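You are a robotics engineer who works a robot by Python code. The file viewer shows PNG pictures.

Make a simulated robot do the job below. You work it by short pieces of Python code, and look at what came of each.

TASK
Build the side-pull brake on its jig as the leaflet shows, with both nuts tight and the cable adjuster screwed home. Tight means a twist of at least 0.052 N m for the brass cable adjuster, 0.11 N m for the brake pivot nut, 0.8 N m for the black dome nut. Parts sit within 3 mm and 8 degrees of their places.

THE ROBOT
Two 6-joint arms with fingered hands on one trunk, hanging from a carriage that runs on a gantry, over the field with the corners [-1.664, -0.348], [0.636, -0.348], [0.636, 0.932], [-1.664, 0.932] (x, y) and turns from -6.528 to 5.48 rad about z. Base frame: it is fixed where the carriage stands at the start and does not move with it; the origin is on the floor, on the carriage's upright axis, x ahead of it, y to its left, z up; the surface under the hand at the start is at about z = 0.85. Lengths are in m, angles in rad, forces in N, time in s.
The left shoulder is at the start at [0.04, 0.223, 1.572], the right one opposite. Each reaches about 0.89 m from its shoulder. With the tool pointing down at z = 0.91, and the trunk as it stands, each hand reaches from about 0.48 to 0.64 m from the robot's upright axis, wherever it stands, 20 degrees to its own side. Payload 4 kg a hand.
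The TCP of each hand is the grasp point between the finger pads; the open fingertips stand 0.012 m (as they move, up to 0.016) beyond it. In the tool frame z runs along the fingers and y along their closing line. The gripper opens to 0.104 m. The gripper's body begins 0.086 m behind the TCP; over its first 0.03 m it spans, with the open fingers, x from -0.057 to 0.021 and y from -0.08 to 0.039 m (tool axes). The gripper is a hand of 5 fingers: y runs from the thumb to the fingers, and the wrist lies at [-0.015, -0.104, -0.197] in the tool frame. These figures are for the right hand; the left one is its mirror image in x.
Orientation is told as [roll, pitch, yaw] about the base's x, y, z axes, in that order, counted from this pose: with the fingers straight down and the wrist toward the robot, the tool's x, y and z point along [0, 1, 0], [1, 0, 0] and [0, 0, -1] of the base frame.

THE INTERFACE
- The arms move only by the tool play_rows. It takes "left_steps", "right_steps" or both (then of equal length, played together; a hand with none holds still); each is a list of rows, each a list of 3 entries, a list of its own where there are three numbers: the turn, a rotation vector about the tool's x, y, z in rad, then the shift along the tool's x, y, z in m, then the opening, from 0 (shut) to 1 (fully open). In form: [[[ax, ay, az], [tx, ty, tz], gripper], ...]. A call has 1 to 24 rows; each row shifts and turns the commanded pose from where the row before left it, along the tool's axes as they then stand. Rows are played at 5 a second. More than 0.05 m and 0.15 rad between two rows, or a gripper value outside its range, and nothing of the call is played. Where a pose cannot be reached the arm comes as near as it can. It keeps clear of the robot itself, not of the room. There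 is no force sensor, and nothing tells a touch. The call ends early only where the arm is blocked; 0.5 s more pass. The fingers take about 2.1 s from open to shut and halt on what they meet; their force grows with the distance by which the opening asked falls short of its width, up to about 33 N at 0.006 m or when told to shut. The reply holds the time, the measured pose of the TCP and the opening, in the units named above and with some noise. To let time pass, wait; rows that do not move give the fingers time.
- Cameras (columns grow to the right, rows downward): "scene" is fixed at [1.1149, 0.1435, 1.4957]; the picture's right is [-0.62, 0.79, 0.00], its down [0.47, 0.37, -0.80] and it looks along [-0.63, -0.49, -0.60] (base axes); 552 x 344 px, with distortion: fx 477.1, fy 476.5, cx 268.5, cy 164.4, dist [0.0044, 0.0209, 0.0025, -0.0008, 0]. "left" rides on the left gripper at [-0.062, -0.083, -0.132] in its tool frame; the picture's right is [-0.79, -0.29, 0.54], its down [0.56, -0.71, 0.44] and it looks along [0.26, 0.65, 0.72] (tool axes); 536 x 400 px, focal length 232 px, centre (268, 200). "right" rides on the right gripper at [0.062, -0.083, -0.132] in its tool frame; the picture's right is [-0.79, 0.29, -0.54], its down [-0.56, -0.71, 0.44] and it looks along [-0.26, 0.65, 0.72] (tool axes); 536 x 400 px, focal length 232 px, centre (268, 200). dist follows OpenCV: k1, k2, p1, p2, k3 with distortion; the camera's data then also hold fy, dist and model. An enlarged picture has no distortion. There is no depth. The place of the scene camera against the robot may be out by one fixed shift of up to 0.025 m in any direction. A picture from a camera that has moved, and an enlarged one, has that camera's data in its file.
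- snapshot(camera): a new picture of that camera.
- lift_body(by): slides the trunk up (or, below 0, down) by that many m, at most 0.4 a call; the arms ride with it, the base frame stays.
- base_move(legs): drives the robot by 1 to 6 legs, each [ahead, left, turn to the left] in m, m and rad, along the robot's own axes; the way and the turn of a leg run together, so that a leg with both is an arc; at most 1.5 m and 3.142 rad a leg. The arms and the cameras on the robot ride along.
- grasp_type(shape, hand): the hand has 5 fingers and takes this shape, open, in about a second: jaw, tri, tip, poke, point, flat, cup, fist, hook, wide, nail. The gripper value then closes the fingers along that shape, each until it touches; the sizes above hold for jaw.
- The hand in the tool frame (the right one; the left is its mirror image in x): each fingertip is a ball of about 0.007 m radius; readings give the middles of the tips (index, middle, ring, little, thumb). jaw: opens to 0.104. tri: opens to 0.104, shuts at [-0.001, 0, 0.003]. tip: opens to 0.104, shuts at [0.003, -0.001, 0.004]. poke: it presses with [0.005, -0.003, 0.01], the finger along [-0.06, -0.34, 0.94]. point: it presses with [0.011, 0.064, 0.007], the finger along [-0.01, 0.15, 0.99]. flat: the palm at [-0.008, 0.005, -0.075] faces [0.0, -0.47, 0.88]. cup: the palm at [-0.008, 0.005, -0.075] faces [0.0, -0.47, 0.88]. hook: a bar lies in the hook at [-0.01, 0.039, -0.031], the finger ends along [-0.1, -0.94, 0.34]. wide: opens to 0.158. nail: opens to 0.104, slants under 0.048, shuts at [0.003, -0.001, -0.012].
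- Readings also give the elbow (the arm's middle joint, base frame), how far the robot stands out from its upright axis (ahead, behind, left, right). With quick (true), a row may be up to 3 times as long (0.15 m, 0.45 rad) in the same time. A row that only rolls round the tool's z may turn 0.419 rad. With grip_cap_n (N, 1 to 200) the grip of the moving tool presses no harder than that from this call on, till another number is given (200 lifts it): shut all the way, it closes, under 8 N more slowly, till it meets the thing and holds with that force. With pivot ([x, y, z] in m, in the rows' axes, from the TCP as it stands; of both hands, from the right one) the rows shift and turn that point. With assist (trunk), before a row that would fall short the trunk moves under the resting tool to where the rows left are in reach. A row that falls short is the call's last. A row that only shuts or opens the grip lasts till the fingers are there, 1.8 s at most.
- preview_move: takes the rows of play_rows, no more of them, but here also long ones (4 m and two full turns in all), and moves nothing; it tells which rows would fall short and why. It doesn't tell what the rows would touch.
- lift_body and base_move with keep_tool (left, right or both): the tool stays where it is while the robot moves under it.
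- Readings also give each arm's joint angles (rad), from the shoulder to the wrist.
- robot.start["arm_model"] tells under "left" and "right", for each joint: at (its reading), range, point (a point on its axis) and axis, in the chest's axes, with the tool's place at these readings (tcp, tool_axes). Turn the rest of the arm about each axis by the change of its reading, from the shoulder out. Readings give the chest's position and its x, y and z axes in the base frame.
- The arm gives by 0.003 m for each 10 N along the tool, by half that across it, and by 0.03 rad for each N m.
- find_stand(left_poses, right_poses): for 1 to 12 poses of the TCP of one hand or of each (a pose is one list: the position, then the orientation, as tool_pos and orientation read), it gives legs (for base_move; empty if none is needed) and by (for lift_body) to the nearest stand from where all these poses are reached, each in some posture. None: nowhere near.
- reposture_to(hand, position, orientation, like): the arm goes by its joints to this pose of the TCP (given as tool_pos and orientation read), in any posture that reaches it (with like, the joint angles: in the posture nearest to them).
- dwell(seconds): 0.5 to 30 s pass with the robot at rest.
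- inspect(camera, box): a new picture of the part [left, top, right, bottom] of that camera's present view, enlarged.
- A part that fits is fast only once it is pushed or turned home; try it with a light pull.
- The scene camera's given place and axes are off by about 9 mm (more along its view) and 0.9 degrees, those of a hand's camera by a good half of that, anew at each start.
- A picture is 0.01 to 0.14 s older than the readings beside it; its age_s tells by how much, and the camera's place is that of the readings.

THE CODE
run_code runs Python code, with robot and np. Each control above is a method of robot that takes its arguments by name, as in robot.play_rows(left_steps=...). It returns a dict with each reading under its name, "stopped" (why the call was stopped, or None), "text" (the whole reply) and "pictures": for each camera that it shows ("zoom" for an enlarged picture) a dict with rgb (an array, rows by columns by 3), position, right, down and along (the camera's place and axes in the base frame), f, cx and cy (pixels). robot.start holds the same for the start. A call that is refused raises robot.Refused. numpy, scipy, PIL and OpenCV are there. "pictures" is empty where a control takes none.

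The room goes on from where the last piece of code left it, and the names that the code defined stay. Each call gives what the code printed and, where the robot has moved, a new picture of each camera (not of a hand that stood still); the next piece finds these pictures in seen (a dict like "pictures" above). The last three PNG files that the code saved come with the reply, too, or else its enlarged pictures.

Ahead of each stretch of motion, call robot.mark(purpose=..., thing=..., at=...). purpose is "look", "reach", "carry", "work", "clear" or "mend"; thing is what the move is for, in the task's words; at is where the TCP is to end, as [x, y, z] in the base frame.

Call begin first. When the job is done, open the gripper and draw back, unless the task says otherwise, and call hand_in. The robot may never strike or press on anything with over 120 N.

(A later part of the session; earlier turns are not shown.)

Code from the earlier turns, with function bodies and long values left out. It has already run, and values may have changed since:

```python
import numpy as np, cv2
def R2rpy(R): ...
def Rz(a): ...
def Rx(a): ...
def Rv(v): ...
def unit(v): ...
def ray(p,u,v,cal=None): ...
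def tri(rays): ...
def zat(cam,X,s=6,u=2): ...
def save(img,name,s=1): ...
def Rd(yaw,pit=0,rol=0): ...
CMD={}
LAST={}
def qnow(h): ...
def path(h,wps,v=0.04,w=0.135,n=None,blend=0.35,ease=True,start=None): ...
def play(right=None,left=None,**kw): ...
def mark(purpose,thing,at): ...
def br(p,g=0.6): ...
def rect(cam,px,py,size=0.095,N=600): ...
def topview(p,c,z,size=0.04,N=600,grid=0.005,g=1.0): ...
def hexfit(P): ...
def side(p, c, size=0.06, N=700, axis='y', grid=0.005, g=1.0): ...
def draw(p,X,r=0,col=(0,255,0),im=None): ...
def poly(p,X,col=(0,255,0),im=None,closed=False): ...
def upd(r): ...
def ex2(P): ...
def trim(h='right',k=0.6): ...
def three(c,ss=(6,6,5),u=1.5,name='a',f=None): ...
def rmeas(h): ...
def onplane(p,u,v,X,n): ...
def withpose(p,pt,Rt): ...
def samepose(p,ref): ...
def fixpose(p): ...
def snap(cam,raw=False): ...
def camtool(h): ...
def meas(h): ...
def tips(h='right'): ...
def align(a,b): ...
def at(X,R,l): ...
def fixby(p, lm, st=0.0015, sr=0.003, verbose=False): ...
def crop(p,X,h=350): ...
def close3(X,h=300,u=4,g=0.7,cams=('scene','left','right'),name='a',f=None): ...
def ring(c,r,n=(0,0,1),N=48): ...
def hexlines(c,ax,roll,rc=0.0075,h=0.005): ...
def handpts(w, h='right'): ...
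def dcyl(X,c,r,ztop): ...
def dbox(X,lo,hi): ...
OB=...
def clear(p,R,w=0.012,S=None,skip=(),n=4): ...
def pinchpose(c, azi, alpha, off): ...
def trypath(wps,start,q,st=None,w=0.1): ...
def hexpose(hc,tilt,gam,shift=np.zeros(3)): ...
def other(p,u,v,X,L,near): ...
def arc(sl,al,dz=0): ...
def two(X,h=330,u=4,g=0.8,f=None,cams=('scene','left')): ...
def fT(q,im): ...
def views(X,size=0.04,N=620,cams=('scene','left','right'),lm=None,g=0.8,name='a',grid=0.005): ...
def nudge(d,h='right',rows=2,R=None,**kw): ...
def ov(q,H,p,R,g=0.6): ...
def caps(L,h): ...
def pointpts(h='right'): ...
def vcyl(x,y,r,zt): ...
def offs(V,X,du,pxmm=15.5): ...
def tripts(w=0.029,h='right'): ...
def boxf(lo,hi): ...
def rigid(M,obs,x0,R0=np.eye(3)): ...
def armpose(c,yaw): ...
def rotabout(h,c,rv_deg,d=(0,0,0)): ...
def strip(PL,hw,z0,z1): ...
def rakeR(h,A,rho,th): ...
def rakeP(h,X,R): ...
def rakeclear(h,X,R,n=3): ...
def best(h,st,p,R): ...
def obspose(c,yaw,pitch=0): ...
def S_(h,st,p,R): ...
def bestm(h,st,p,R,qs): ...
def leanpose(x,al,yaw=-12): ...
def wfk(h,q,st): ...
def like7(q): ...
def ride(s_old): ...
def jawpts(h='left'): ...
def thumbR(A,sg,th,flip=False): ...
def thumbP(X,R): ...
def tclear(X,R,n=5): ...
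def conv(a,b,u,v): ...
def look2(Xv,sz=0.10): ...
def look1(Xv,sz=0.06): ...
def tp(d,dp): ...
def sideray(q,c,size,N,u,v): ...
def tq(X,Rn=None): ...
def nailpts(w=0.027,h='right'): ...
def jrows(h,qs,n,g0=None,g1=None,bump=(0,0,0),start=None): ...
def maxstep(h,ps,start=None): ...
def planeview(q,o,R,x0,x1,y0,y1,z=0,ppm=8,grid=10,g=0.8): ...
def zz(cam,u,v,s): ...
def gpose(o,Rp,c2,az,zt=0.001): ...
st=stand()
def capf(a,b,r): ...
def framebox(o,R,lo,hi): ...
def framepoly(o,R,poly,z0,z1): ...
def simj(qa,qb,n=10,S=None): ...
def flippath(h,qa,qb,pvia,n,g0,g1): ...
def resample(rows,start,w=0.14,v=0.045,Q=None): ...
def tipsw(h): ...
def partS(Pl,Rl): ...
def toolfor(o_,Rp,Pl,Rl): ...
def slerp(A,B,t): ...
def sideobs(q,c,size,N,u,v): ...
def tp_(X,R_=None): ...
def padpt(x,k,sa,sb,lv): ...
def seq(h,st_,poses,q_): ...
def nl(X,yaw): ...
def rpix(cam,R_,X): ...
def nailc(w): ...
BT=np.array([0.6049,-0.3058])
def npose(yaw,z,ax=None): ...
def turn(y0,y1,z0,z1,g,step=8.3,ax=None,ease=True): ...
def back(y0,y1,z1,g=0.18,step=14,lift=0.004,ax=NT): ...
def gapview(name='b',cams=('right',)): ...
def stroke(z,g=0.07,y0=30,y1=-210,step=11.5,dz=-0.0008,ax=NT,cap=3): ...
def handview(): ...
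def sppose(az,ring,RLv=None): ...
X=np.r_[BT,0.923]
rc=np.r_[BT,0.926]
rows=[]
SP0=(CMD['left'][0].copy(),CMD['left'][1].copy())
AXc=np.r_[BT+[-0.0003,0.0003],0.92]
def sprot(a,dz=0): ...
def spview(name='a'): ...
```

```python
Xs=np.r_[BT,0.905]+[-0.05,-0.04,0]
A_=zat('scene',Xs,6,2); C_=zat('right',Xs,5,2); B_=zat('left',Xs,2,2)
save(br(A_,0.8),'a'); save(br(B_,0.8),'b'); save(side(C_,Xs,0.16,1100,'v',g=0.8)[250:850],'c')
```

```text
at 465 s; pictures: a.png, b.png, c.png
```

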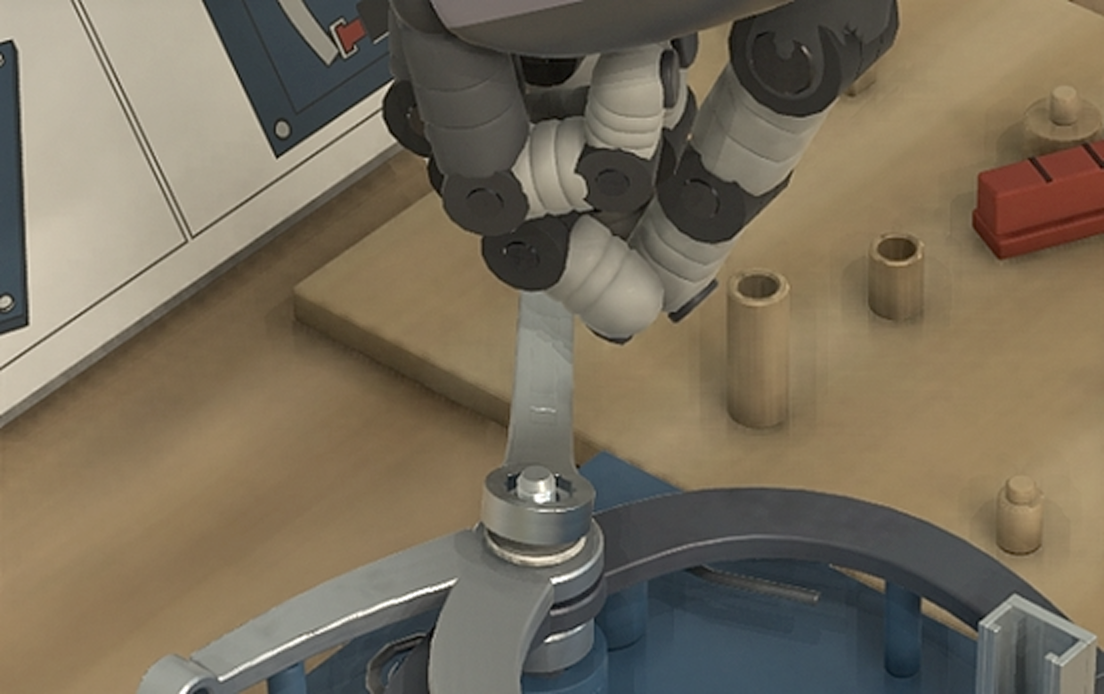

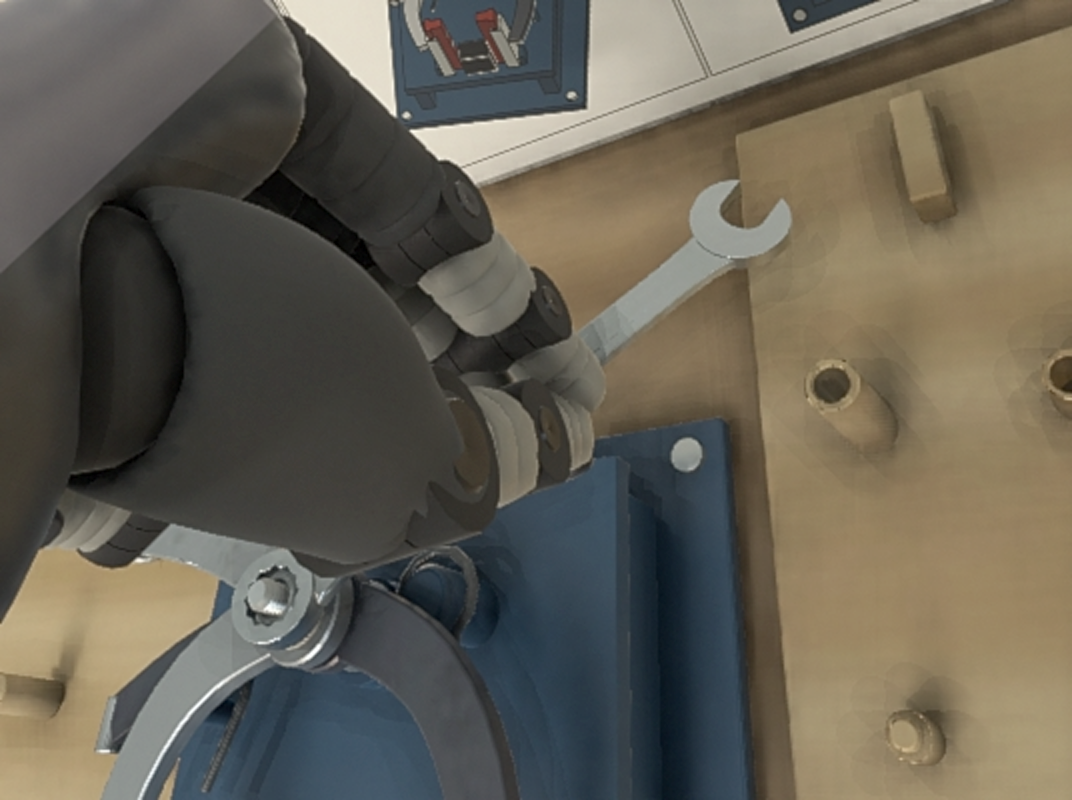

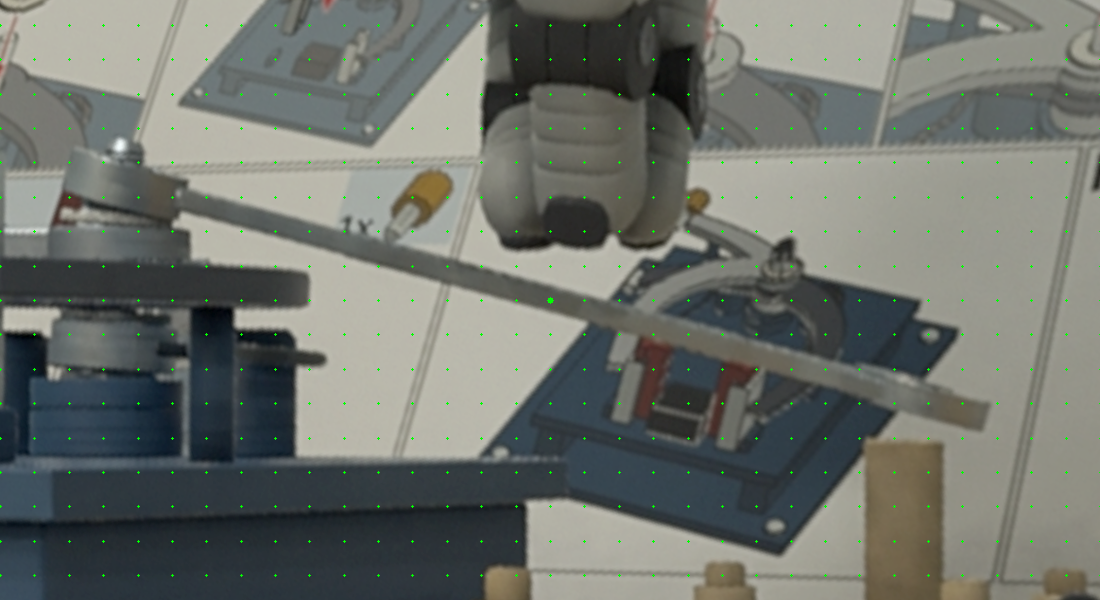

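```python
Bf=fixby(B_,[(686,453,'rivBR'),(617,457,'topBR'),(831,383,np.array([0.5008,-0.3459,0.8875]))],verbose=True)
oe,e_=tri([ray(Bf,740,220),sideray(C_,Xs,0.16,1100,925,250+390)]); print(oe,e_)
r0=tri([ray(A_,538,491),sideray(C_,Xs,0.16,1100,131,250+163)]); print(r0)
r0=r0[0]-[0,0,0.003]; hd=unit(oe-[0,0,0.002]-r0); azh=np.degrees(np.arctan2(hd[1],hd[0]))%360; print(azh,np.degrees(np.arcsin(hd[2])))
def cagepose(az,X,tilt=12):
    R_=Rd(az-270)@Rx(np.radians(tilt)); return at(X,R_,np.array([0.002,0,0.0035])),R_
Hc=r0+hd*0.074; print(Hc)
cp=cagepose(azh,Hc-[0,0,0.006]); print(cp[1][:,2],np.degrees(R2rpy(cp[1])),seq('left',st,[cp],qnow('left')))
OB['spanner']=capf(r0+hd*0.01,r0+hd*0.12,0.0045)
for w_ in (0.028,0.02,0.005): print(w_,clear(*cp,S=tripts(w_,'left'),n=4))
```

```text
fix [0.0012 0.0004 0.0023 0.0003 0.0006 0.0012] [ 0.2  0.3 -0.2  0.1 -0.  -0.5]
[ 0.5133 -0.3841  0.892 ] [0.0013 0.0013]
(array([ 0.6025, -0.3074,  0.9239]), array([0.0004, 0.0004]))
220.69121342857042 -14.736446567880261
[ 0.5482 -0.3541  0.9021]
[-0.1356  0.1576 -0.9781] [  0.      12.     -49.3088] [(np.float64(0.15690353073356839), array([ 0.2161, -0.0181,  1.2883, -0.3788, -1.2479,  0.9865]))]
0.028 [(9.3, 'spanner', 27), (17.8, 'plate', 26), (23.0, 'rails', 26), (23.1, 'tube2', 26)]
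0.02 [(5.5, 'spanner', 26), (15.6, 'plate', 26), (21.2, 'rails', 26), (24.7, 'tube2', 26)]
0.005 [(-1.5, 'spanner', 26), (12.8, 'plate', 13), (17.2, 'rails', 13), (27.7, 'bolt', 59)]
at 465 s; pictures: none, as the robot has not moved
```

```python
azh=219.7; hd=np.r_[np.cos(np.radians(14.9))*np.array([np.cos(np.radians(azh)),np.sin(np.radians(azh))]),-np.sin(np.radians(14.9))]
Hc=r0+hd*0.074; OB['spanner']=capf(r0+hd*0.01,r0+hd*0.12,0.0045)
cp=cagepose(azh,Hc-[0,0,0.007],-12); print(cp[1][:,2],seq('left',st,[cp],qnow('left')))
pc,Rc_=CMD['left']
wps=[(pc+[0.002,-0.006,0.003],slerp(Rc_,cp[1],0.4),0.2),(cp[0]-cp[1][:,2]*0.02,cp[1],0.27),(cp[0],cp[1],0.27)]
ps=path('left',wps,v=0.008,w=0.09)
print([clear(p_,R_,S=tripts(g_*0.104,'left'),n=1)[0][:2] for p_,R_,g_ in ps])
mark('mend','spanner',cp[0])
play(left=ps,grip_cap_n=5)
A_=zat('scene',Hc,6,2); C_=zat('right',Hc,5,2)
T_=tipsw('left')[[0,1,4]]; print(T_)
save(draw(A_,T_,0.007),'a'); save(side(C_,Xs,0.16,1100,'v',g=0.8)[250:850],'c')
```

```text
[ 0.1328 -0.16   -0.9781] [(np.float64(0.05895699361164451), array([ 0.0683, -0.116 ,  1.2352, -0.9862, -0.92  ,  1.3432]))]
[(3.3, 'spanner'), (7.6, 'spanner'), (9.2, 'spanner'), (9.5, 'spanner'), (8.5, 'spanner'), (7.6, 'spanner'), (8.7, 'spanner'), (9.1, 'spanner')]
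left t=466.5 pos [ 0.5458 -0.3533  0.8995] rpy [  0.1 -12.  -50.4] w 0.0275 err mm [0.4 0.5 1.1] deg [ 0.02 -0.06 -0.1 ] q [ 0.06 -0.11  1.24 -0.98 -0.92  1.34] zc 1.4729
[[ 0.5539 -0.3744  0.9   ]
 [ 0.5673 -0.3638  0.8994]
 [ 0.5323 -0.337   0.8925]]
at 467 s; pictures: scene, left, a.png, c.png
```

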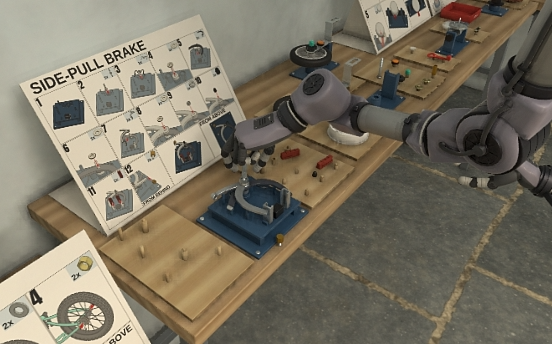

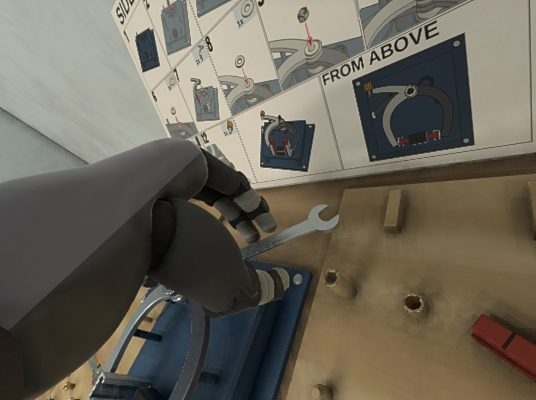

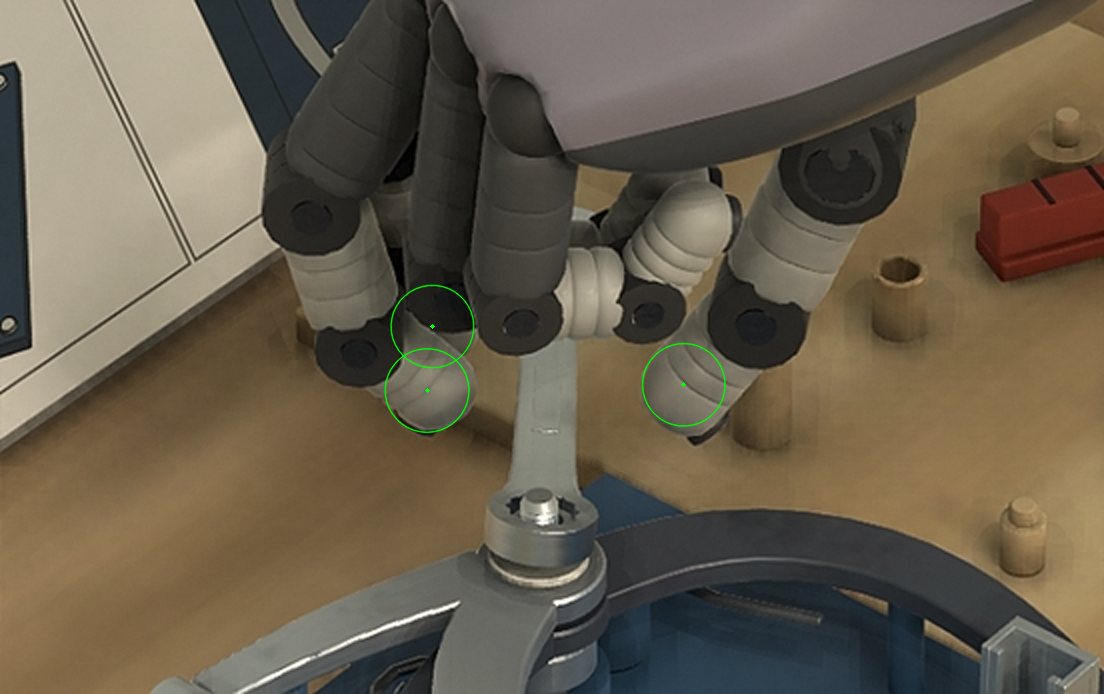

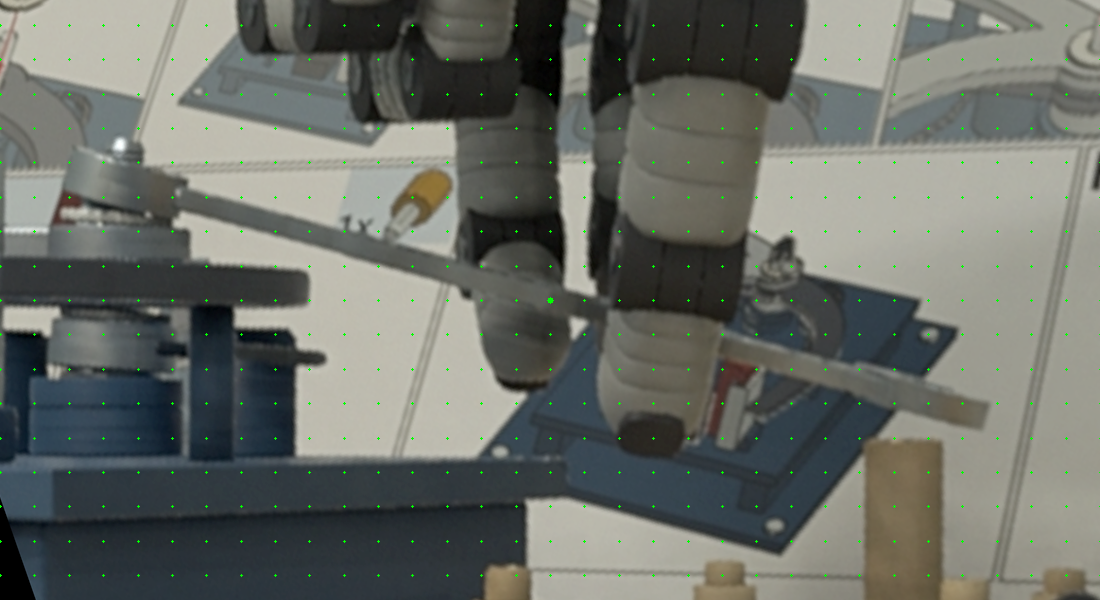

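```python
import inspect as _i
print(np.round(tipsw('left'),4), LAST['left_width'])
X=np.array([0.565,-0.340,0.905])
P=views(X,size=0.07,N=640,cams=('scene','left','right'))
s=robot.snapshot(camera='scene'); 
from PIL import Image
Image.fromarray(s['pictures']['scene']['rgb']).resize((1104,688),Image.LANCZOS).save('b.png')
s=robot.snapshot(camera='left'); 
Image.fromarray(s['pictures']['left']['rgb']).resize((1072,800),Image.LANCZOS).save('c.png')
```

```text
[[ 0.5539 -0.3744  0.9   ]
 [ 0.5673 -0.3638  0.8994]
 [ 0.5538 -0.3225  0.9517]
 [ 0.5634 -0.3094  0.9579]
 [ 0.5323 -0.337   0.8925]] 0.0275
at 467 s; pictures: a.png, b.png, c.png
```

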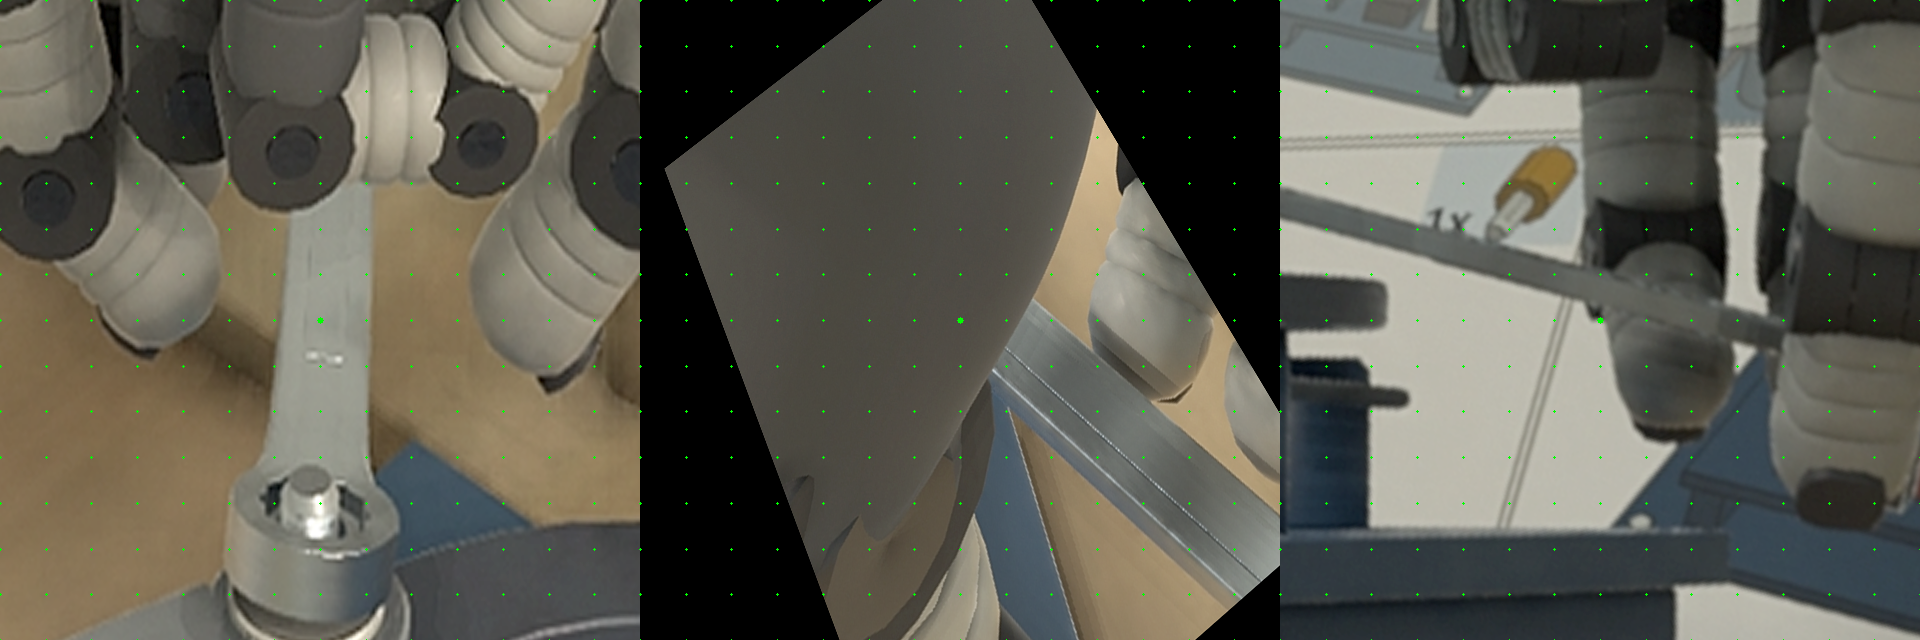

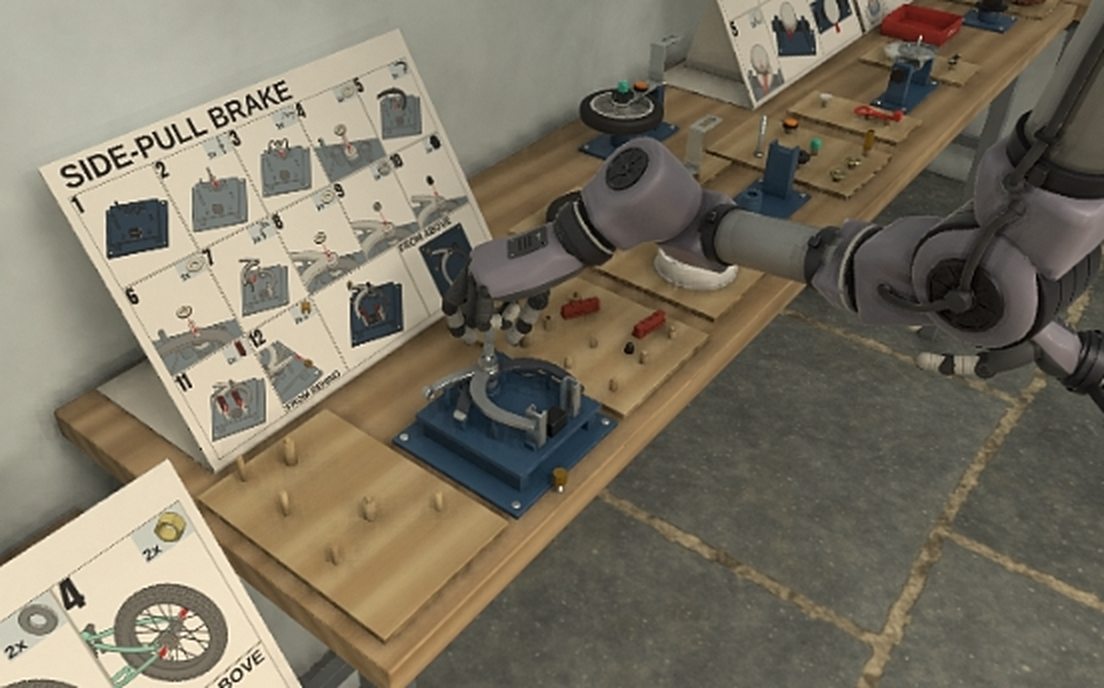

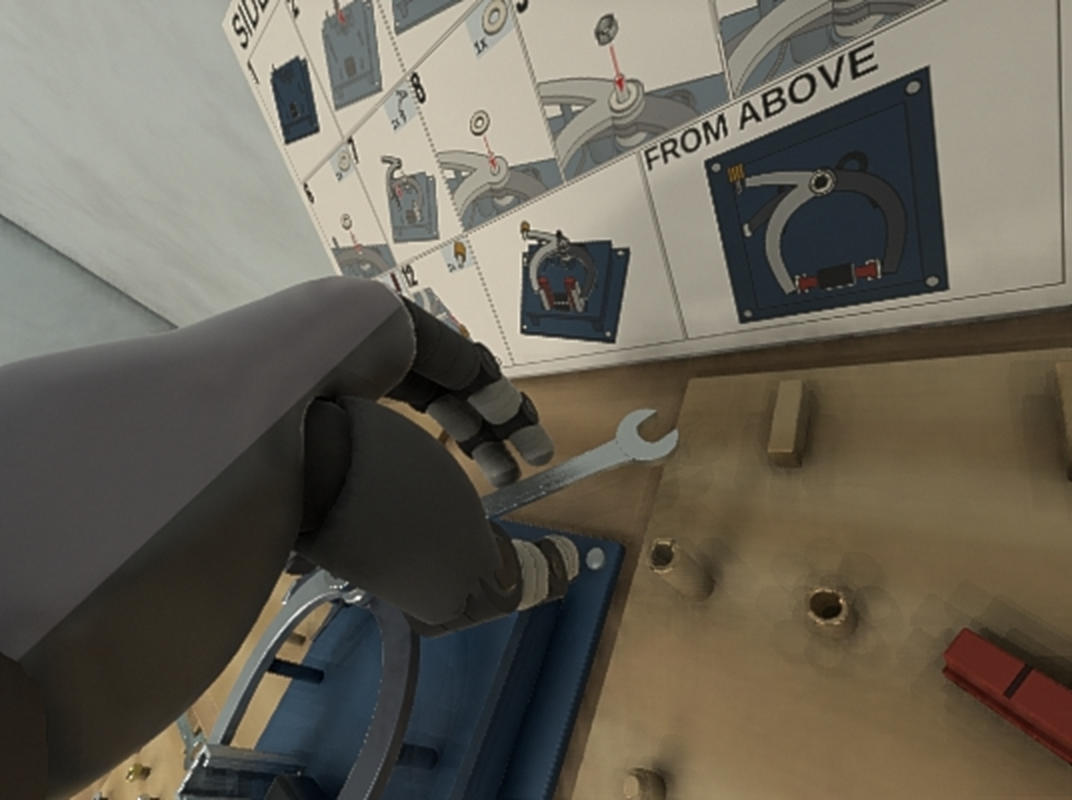

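```python
p,R=CMD['left']
print(clear(p+[0,0,-0.004],R,S=tripts(0.027,'left'),skip=('spanner',)))
print(clear(p+[0,0,-0.004],R,S=tripts(0.004,'left'),skip=('spanner',)))
mark('mend','spanner',p+[0,0,-0.004])
p1=p+[0,0,-0.004]
play(left=[(p+[0,0,-0.002],R,0.26),(p1,R,0.22),(p1,R,0.14),(p1,R,0.10),(p1,R,0.10)],grip_cap_n=5)
print(np.round(tipsw('left'),4), LAST['left_width'])
P=views(np.array([0.565,-0.340,0.905]),size=0.07,N=640,cams=('scene','left','right'))
```

```text
[(10.6, 'plate', 26), (15.7, 'rails', 26), (19.1, 'tube2', 27), (22.5, 'bolt', 58)]
[(6.8, 'plate', 26), (13.1, 'rails', 26), (22.5, 'bolt', 58), (24.0, 'tube2', 28)]
left t=469.1 pos [ 0.5451 -0.3537  0.8964] rpy [ -0.  -12.1 -50.4] w 0.0117 err mm [-0.4  0.1  2. ] deg [-0.06 -0.01 -0.09] q [ 0.07 -0.11  1.23 -0.99 -0.91  1.35] zc 1.4729
[[ 0.5474 -0.368   0.8957]
 [ 0.5593 -0.3549  0.8967]
 [ 0.5532 -0.3219  0.9526]
 [ 0.5625 -0.3094  0.958 ]
 [ 0.5404 -0.3483  0.8929]] 0.0117
at 469 s; pictures: scene, left, a.png
```

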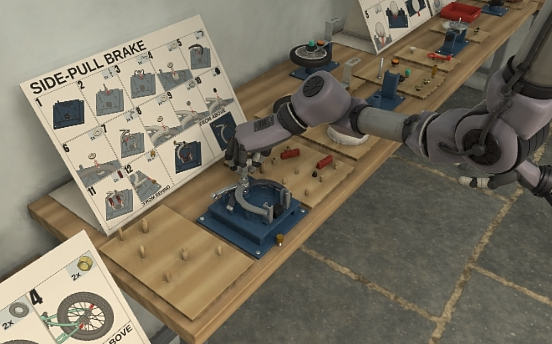

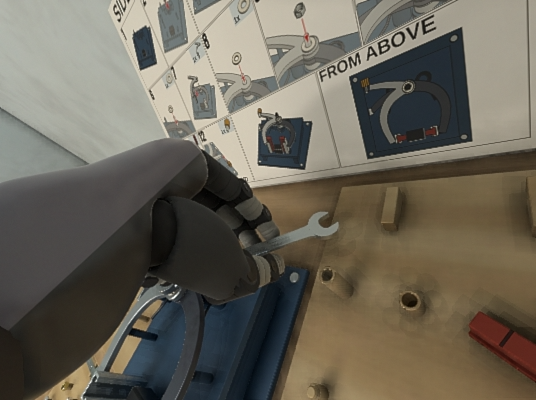

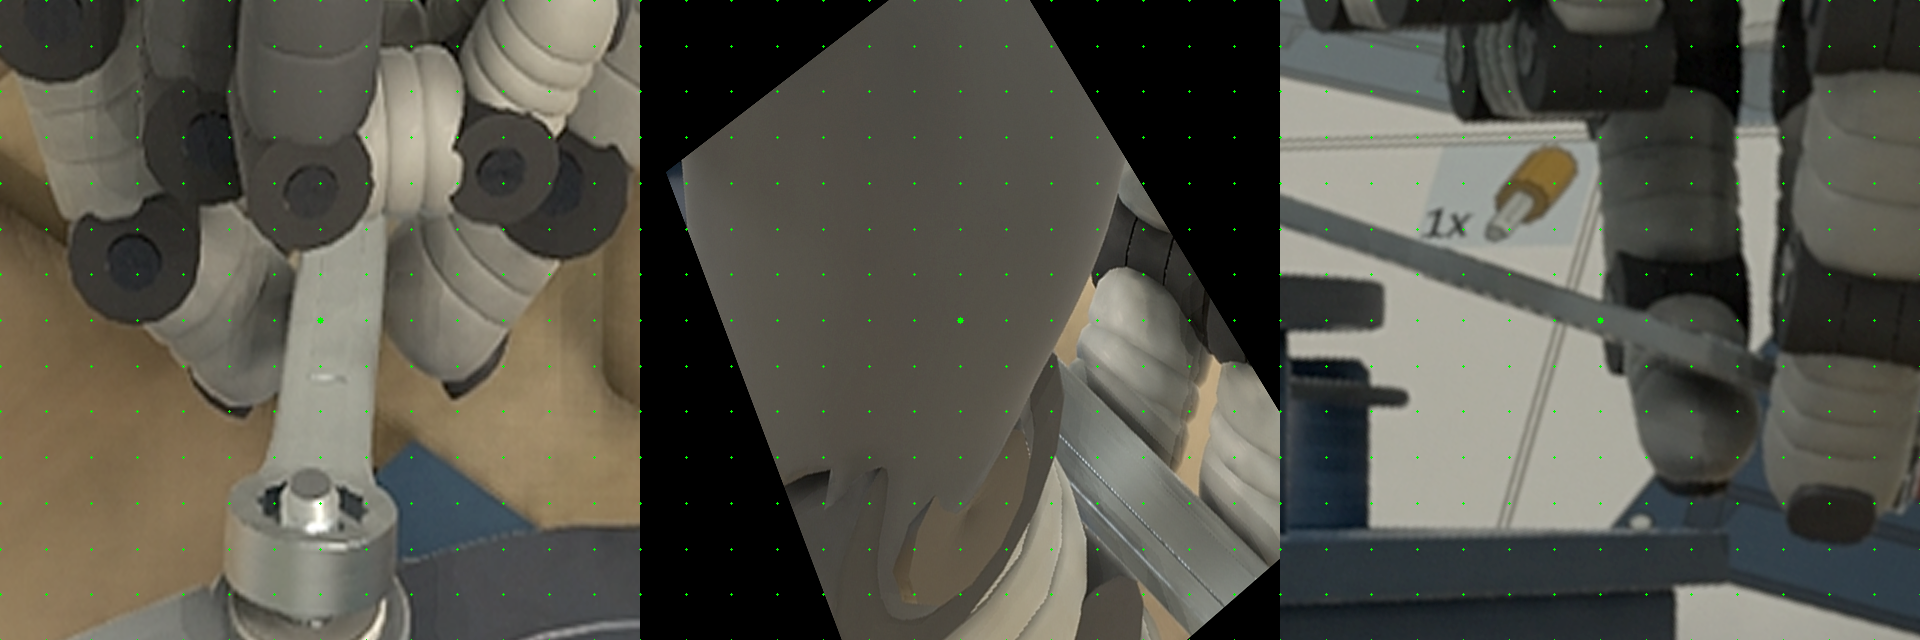

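```python
p,R=CMD['left']
p2=p+[0,0,-0.006]
for w in (0.016,0.004): print(clear(p2,R,S=tripts(w,'left'),skip=('spanner',)))
mark('mend','spanner',p2)
play(left=[(p,R,0.16),(p+[0,0,-0.003],R,0.16),(p2,R,0.16),(p2,R,0.16),(p2,R,0.10),(p2,R,0.05),(p2,R,0.05)],grip_cap_n=5)
print(np.round(tipsw('left'),4), LAST['left_width'],LAST['left_fingertips'])
P=views(np.array([0.565,-0.340,0.905]),size=0.07,N=640,cams=('scene','left','right'))
```

```text
[(6.9, 'plate', 26), (12.3, 'rails', 26), (18.6, 'base', 26), (19.2, 'boards', 26)]
[(5.2, 'plate', 26), (11.2, 'rails', 26), (19.8, 'base', 26), (20.3, 'bolt', 58)]
left t=472.4 pos [ 0.5443 -0.3542  0.8895] rpy [  0.1 -12.  -50.4] w 0.0077 err mm [-1.2 -0.4  1.2] deg [ 0.05 -0.02 -0.09] q [ 0.07 -0.11  1.2  -1.   -0.9   1.37] zc 1.4729
[[ 0.5467 -0.3658  0.8881]
 [ 0.5578 -0.354   0.8883]
 [ 0.5523 -0.3228  0.9469]
 [ 0.5625 -0.3104  0.9528]
 [ 0.5397 -0.3478  0.8859]] 0.0077 [[-0.0056, 0.01, 0.0036], [0.0105, 0.0081, 0.003], [0.0262, -0.0067, -0.0601], [0.042, -0.0085, -0.0664], [0.0005, -0.0084, 0.0019]]
at 472 s; pictures: scene, left, a.png
```

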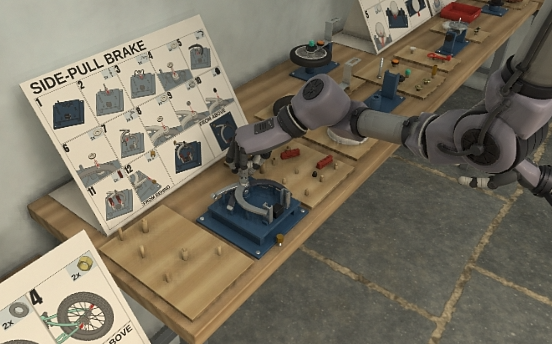

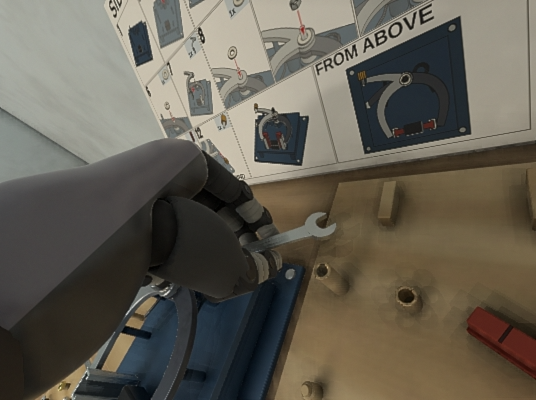

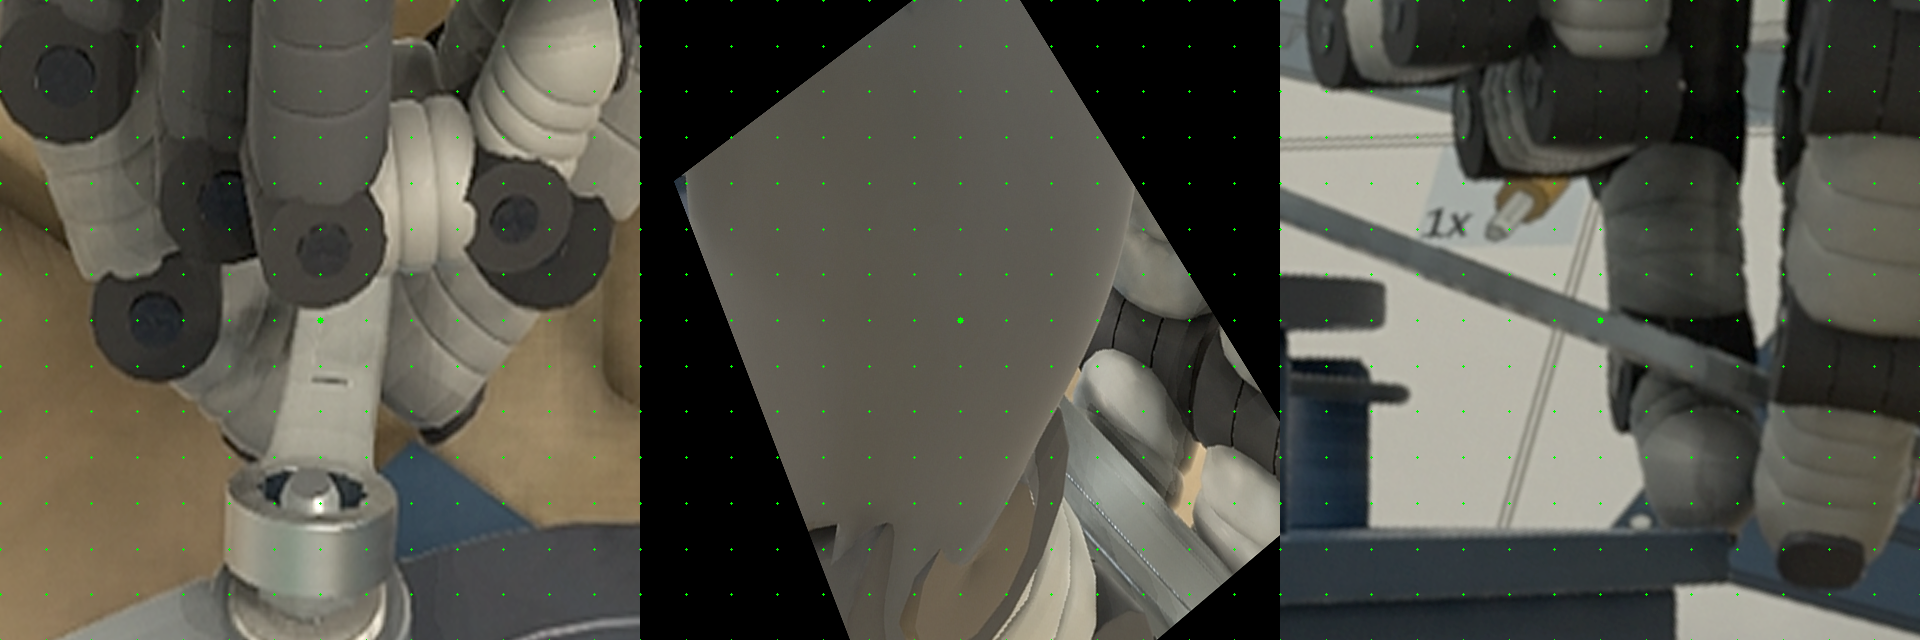

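```python
P=views(np.r_[BT,0.921],size=0.036,N=640,cams=('scene','left','right'),grid=0.002)
q_=zat('right',np.array([0.56,-0.34,0.905]),3,2)
save(side(q_,np.array([0.56,-0.34,0.905]),0.16,1000,'v',grid=0.01,g=0.8),'b')
```

```text
at 472 s; pictures: a.png, b.png
```

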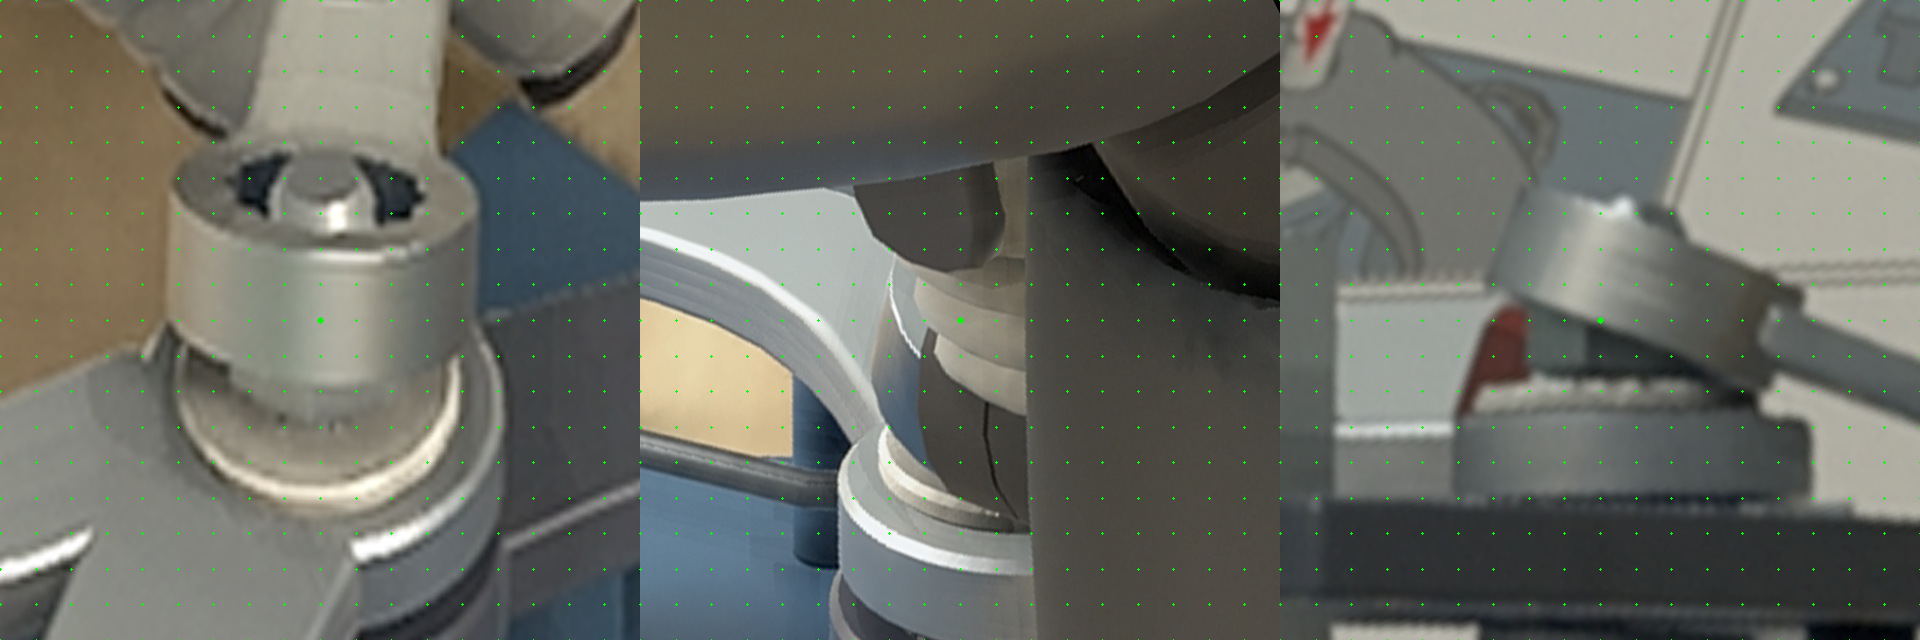

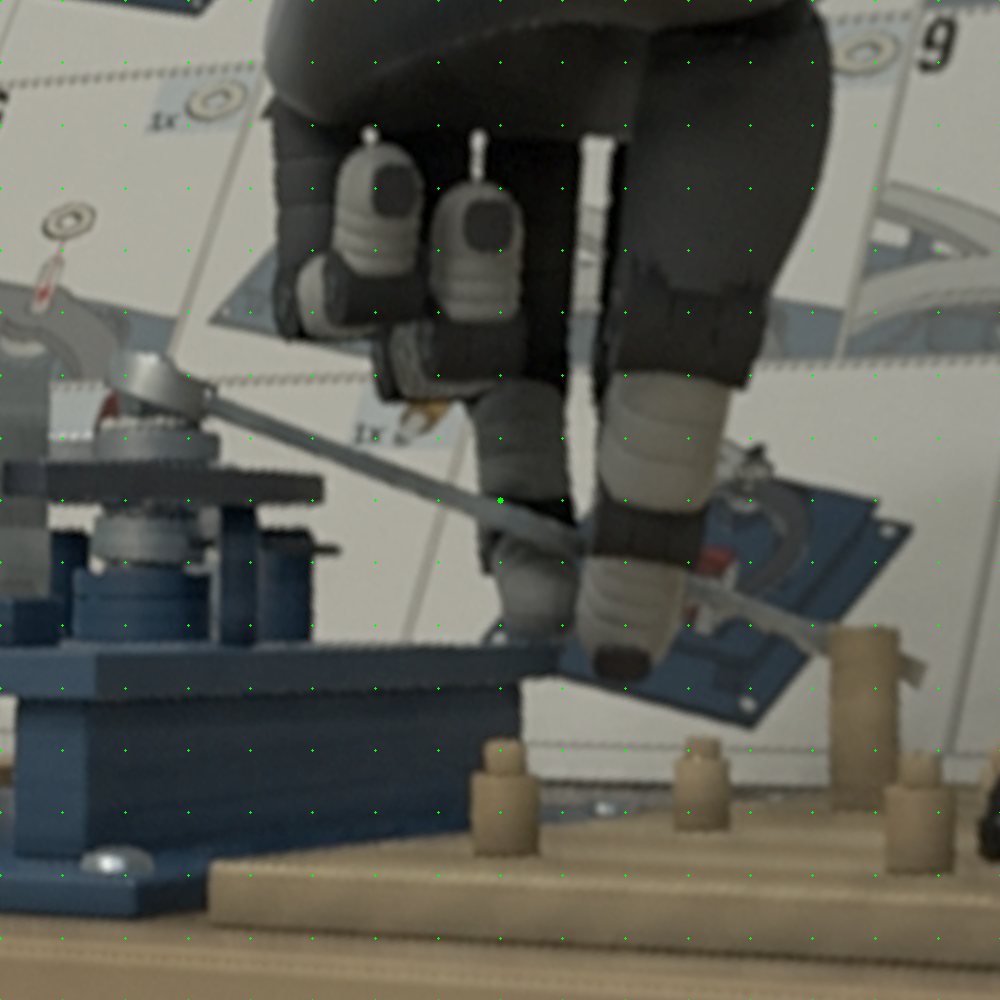

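```python
p,R=CMD['left']
hd_=np.array([np.cos(np.radians(azh)),np.sin(np.radians(azh)),0])
PV=np.r_[BT,0.9167]+hd_*0.0093
Cc=np.array([0.5455,-0.3535,0.8955])
axl=np.cross(hd_,[0,0,1.])
def arc(a): 
    return p+ (PV+Rv(axl*np.radians(a))@(Cc-PV)-Cc)
print(arc(12)-p,arc(21.5)-p)
P_arc0=p.copy()
mark('mend','spanner',arc(14))
play(left=[(arc(a),R,0.06) for a in (1.5,4,7,10,12.5,14,14)],grip_cap_n=4)
print(np.round(tipsw('left'),4), LAST['left_width'],LAST['left_fingertips'])
P=views(np.r_[BT,0.921],size=0.036,N=640,cams=('scene','right'),grid=0.002)
q_=zat('right',np.array([0.56,-0.34,0.905]),3,2)
save(side(q_,np.array([0.56,-0.34,0.905]),0.16,1000,'v',grid=0.01,g=0.8),'b')
```

```text
[-0.0023 -0.0019  0.0144] [-0.0024 -0.002   0.026 ]
left t=474.3 pos [ 0.5429 -0.3538  0.9066] rpy [  0.  -12.  -50.4] w 0.007 err mm [-0.1  2.   1.4] deg [ 0.02  0.01 -0.11] q [ 0.07 -0.12  1.26 -0.97 -0.93  1.31] zc 1.4729
[[ 0.5453 -0.3655  0.9051]
 [ 0.5574 -0.3554  0.9047]
 [ 0.5508 -0.3225  0.9616]
 [ 0.5609 -0.3102  0.967 ]
 [ 0.5363 -0.3468  0.9028]] 0.007 [[-0.0056, 0.01, 0.0036], [0.0102, 0.0098, 0.004], [0.0261, -0.0072, -0.0578], [0.0417, -0.0091, -0.0637], [-0.0006, -0.0102, 0.0017]]
at 474 s; pictures: scene, left, a.png, b.png
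```

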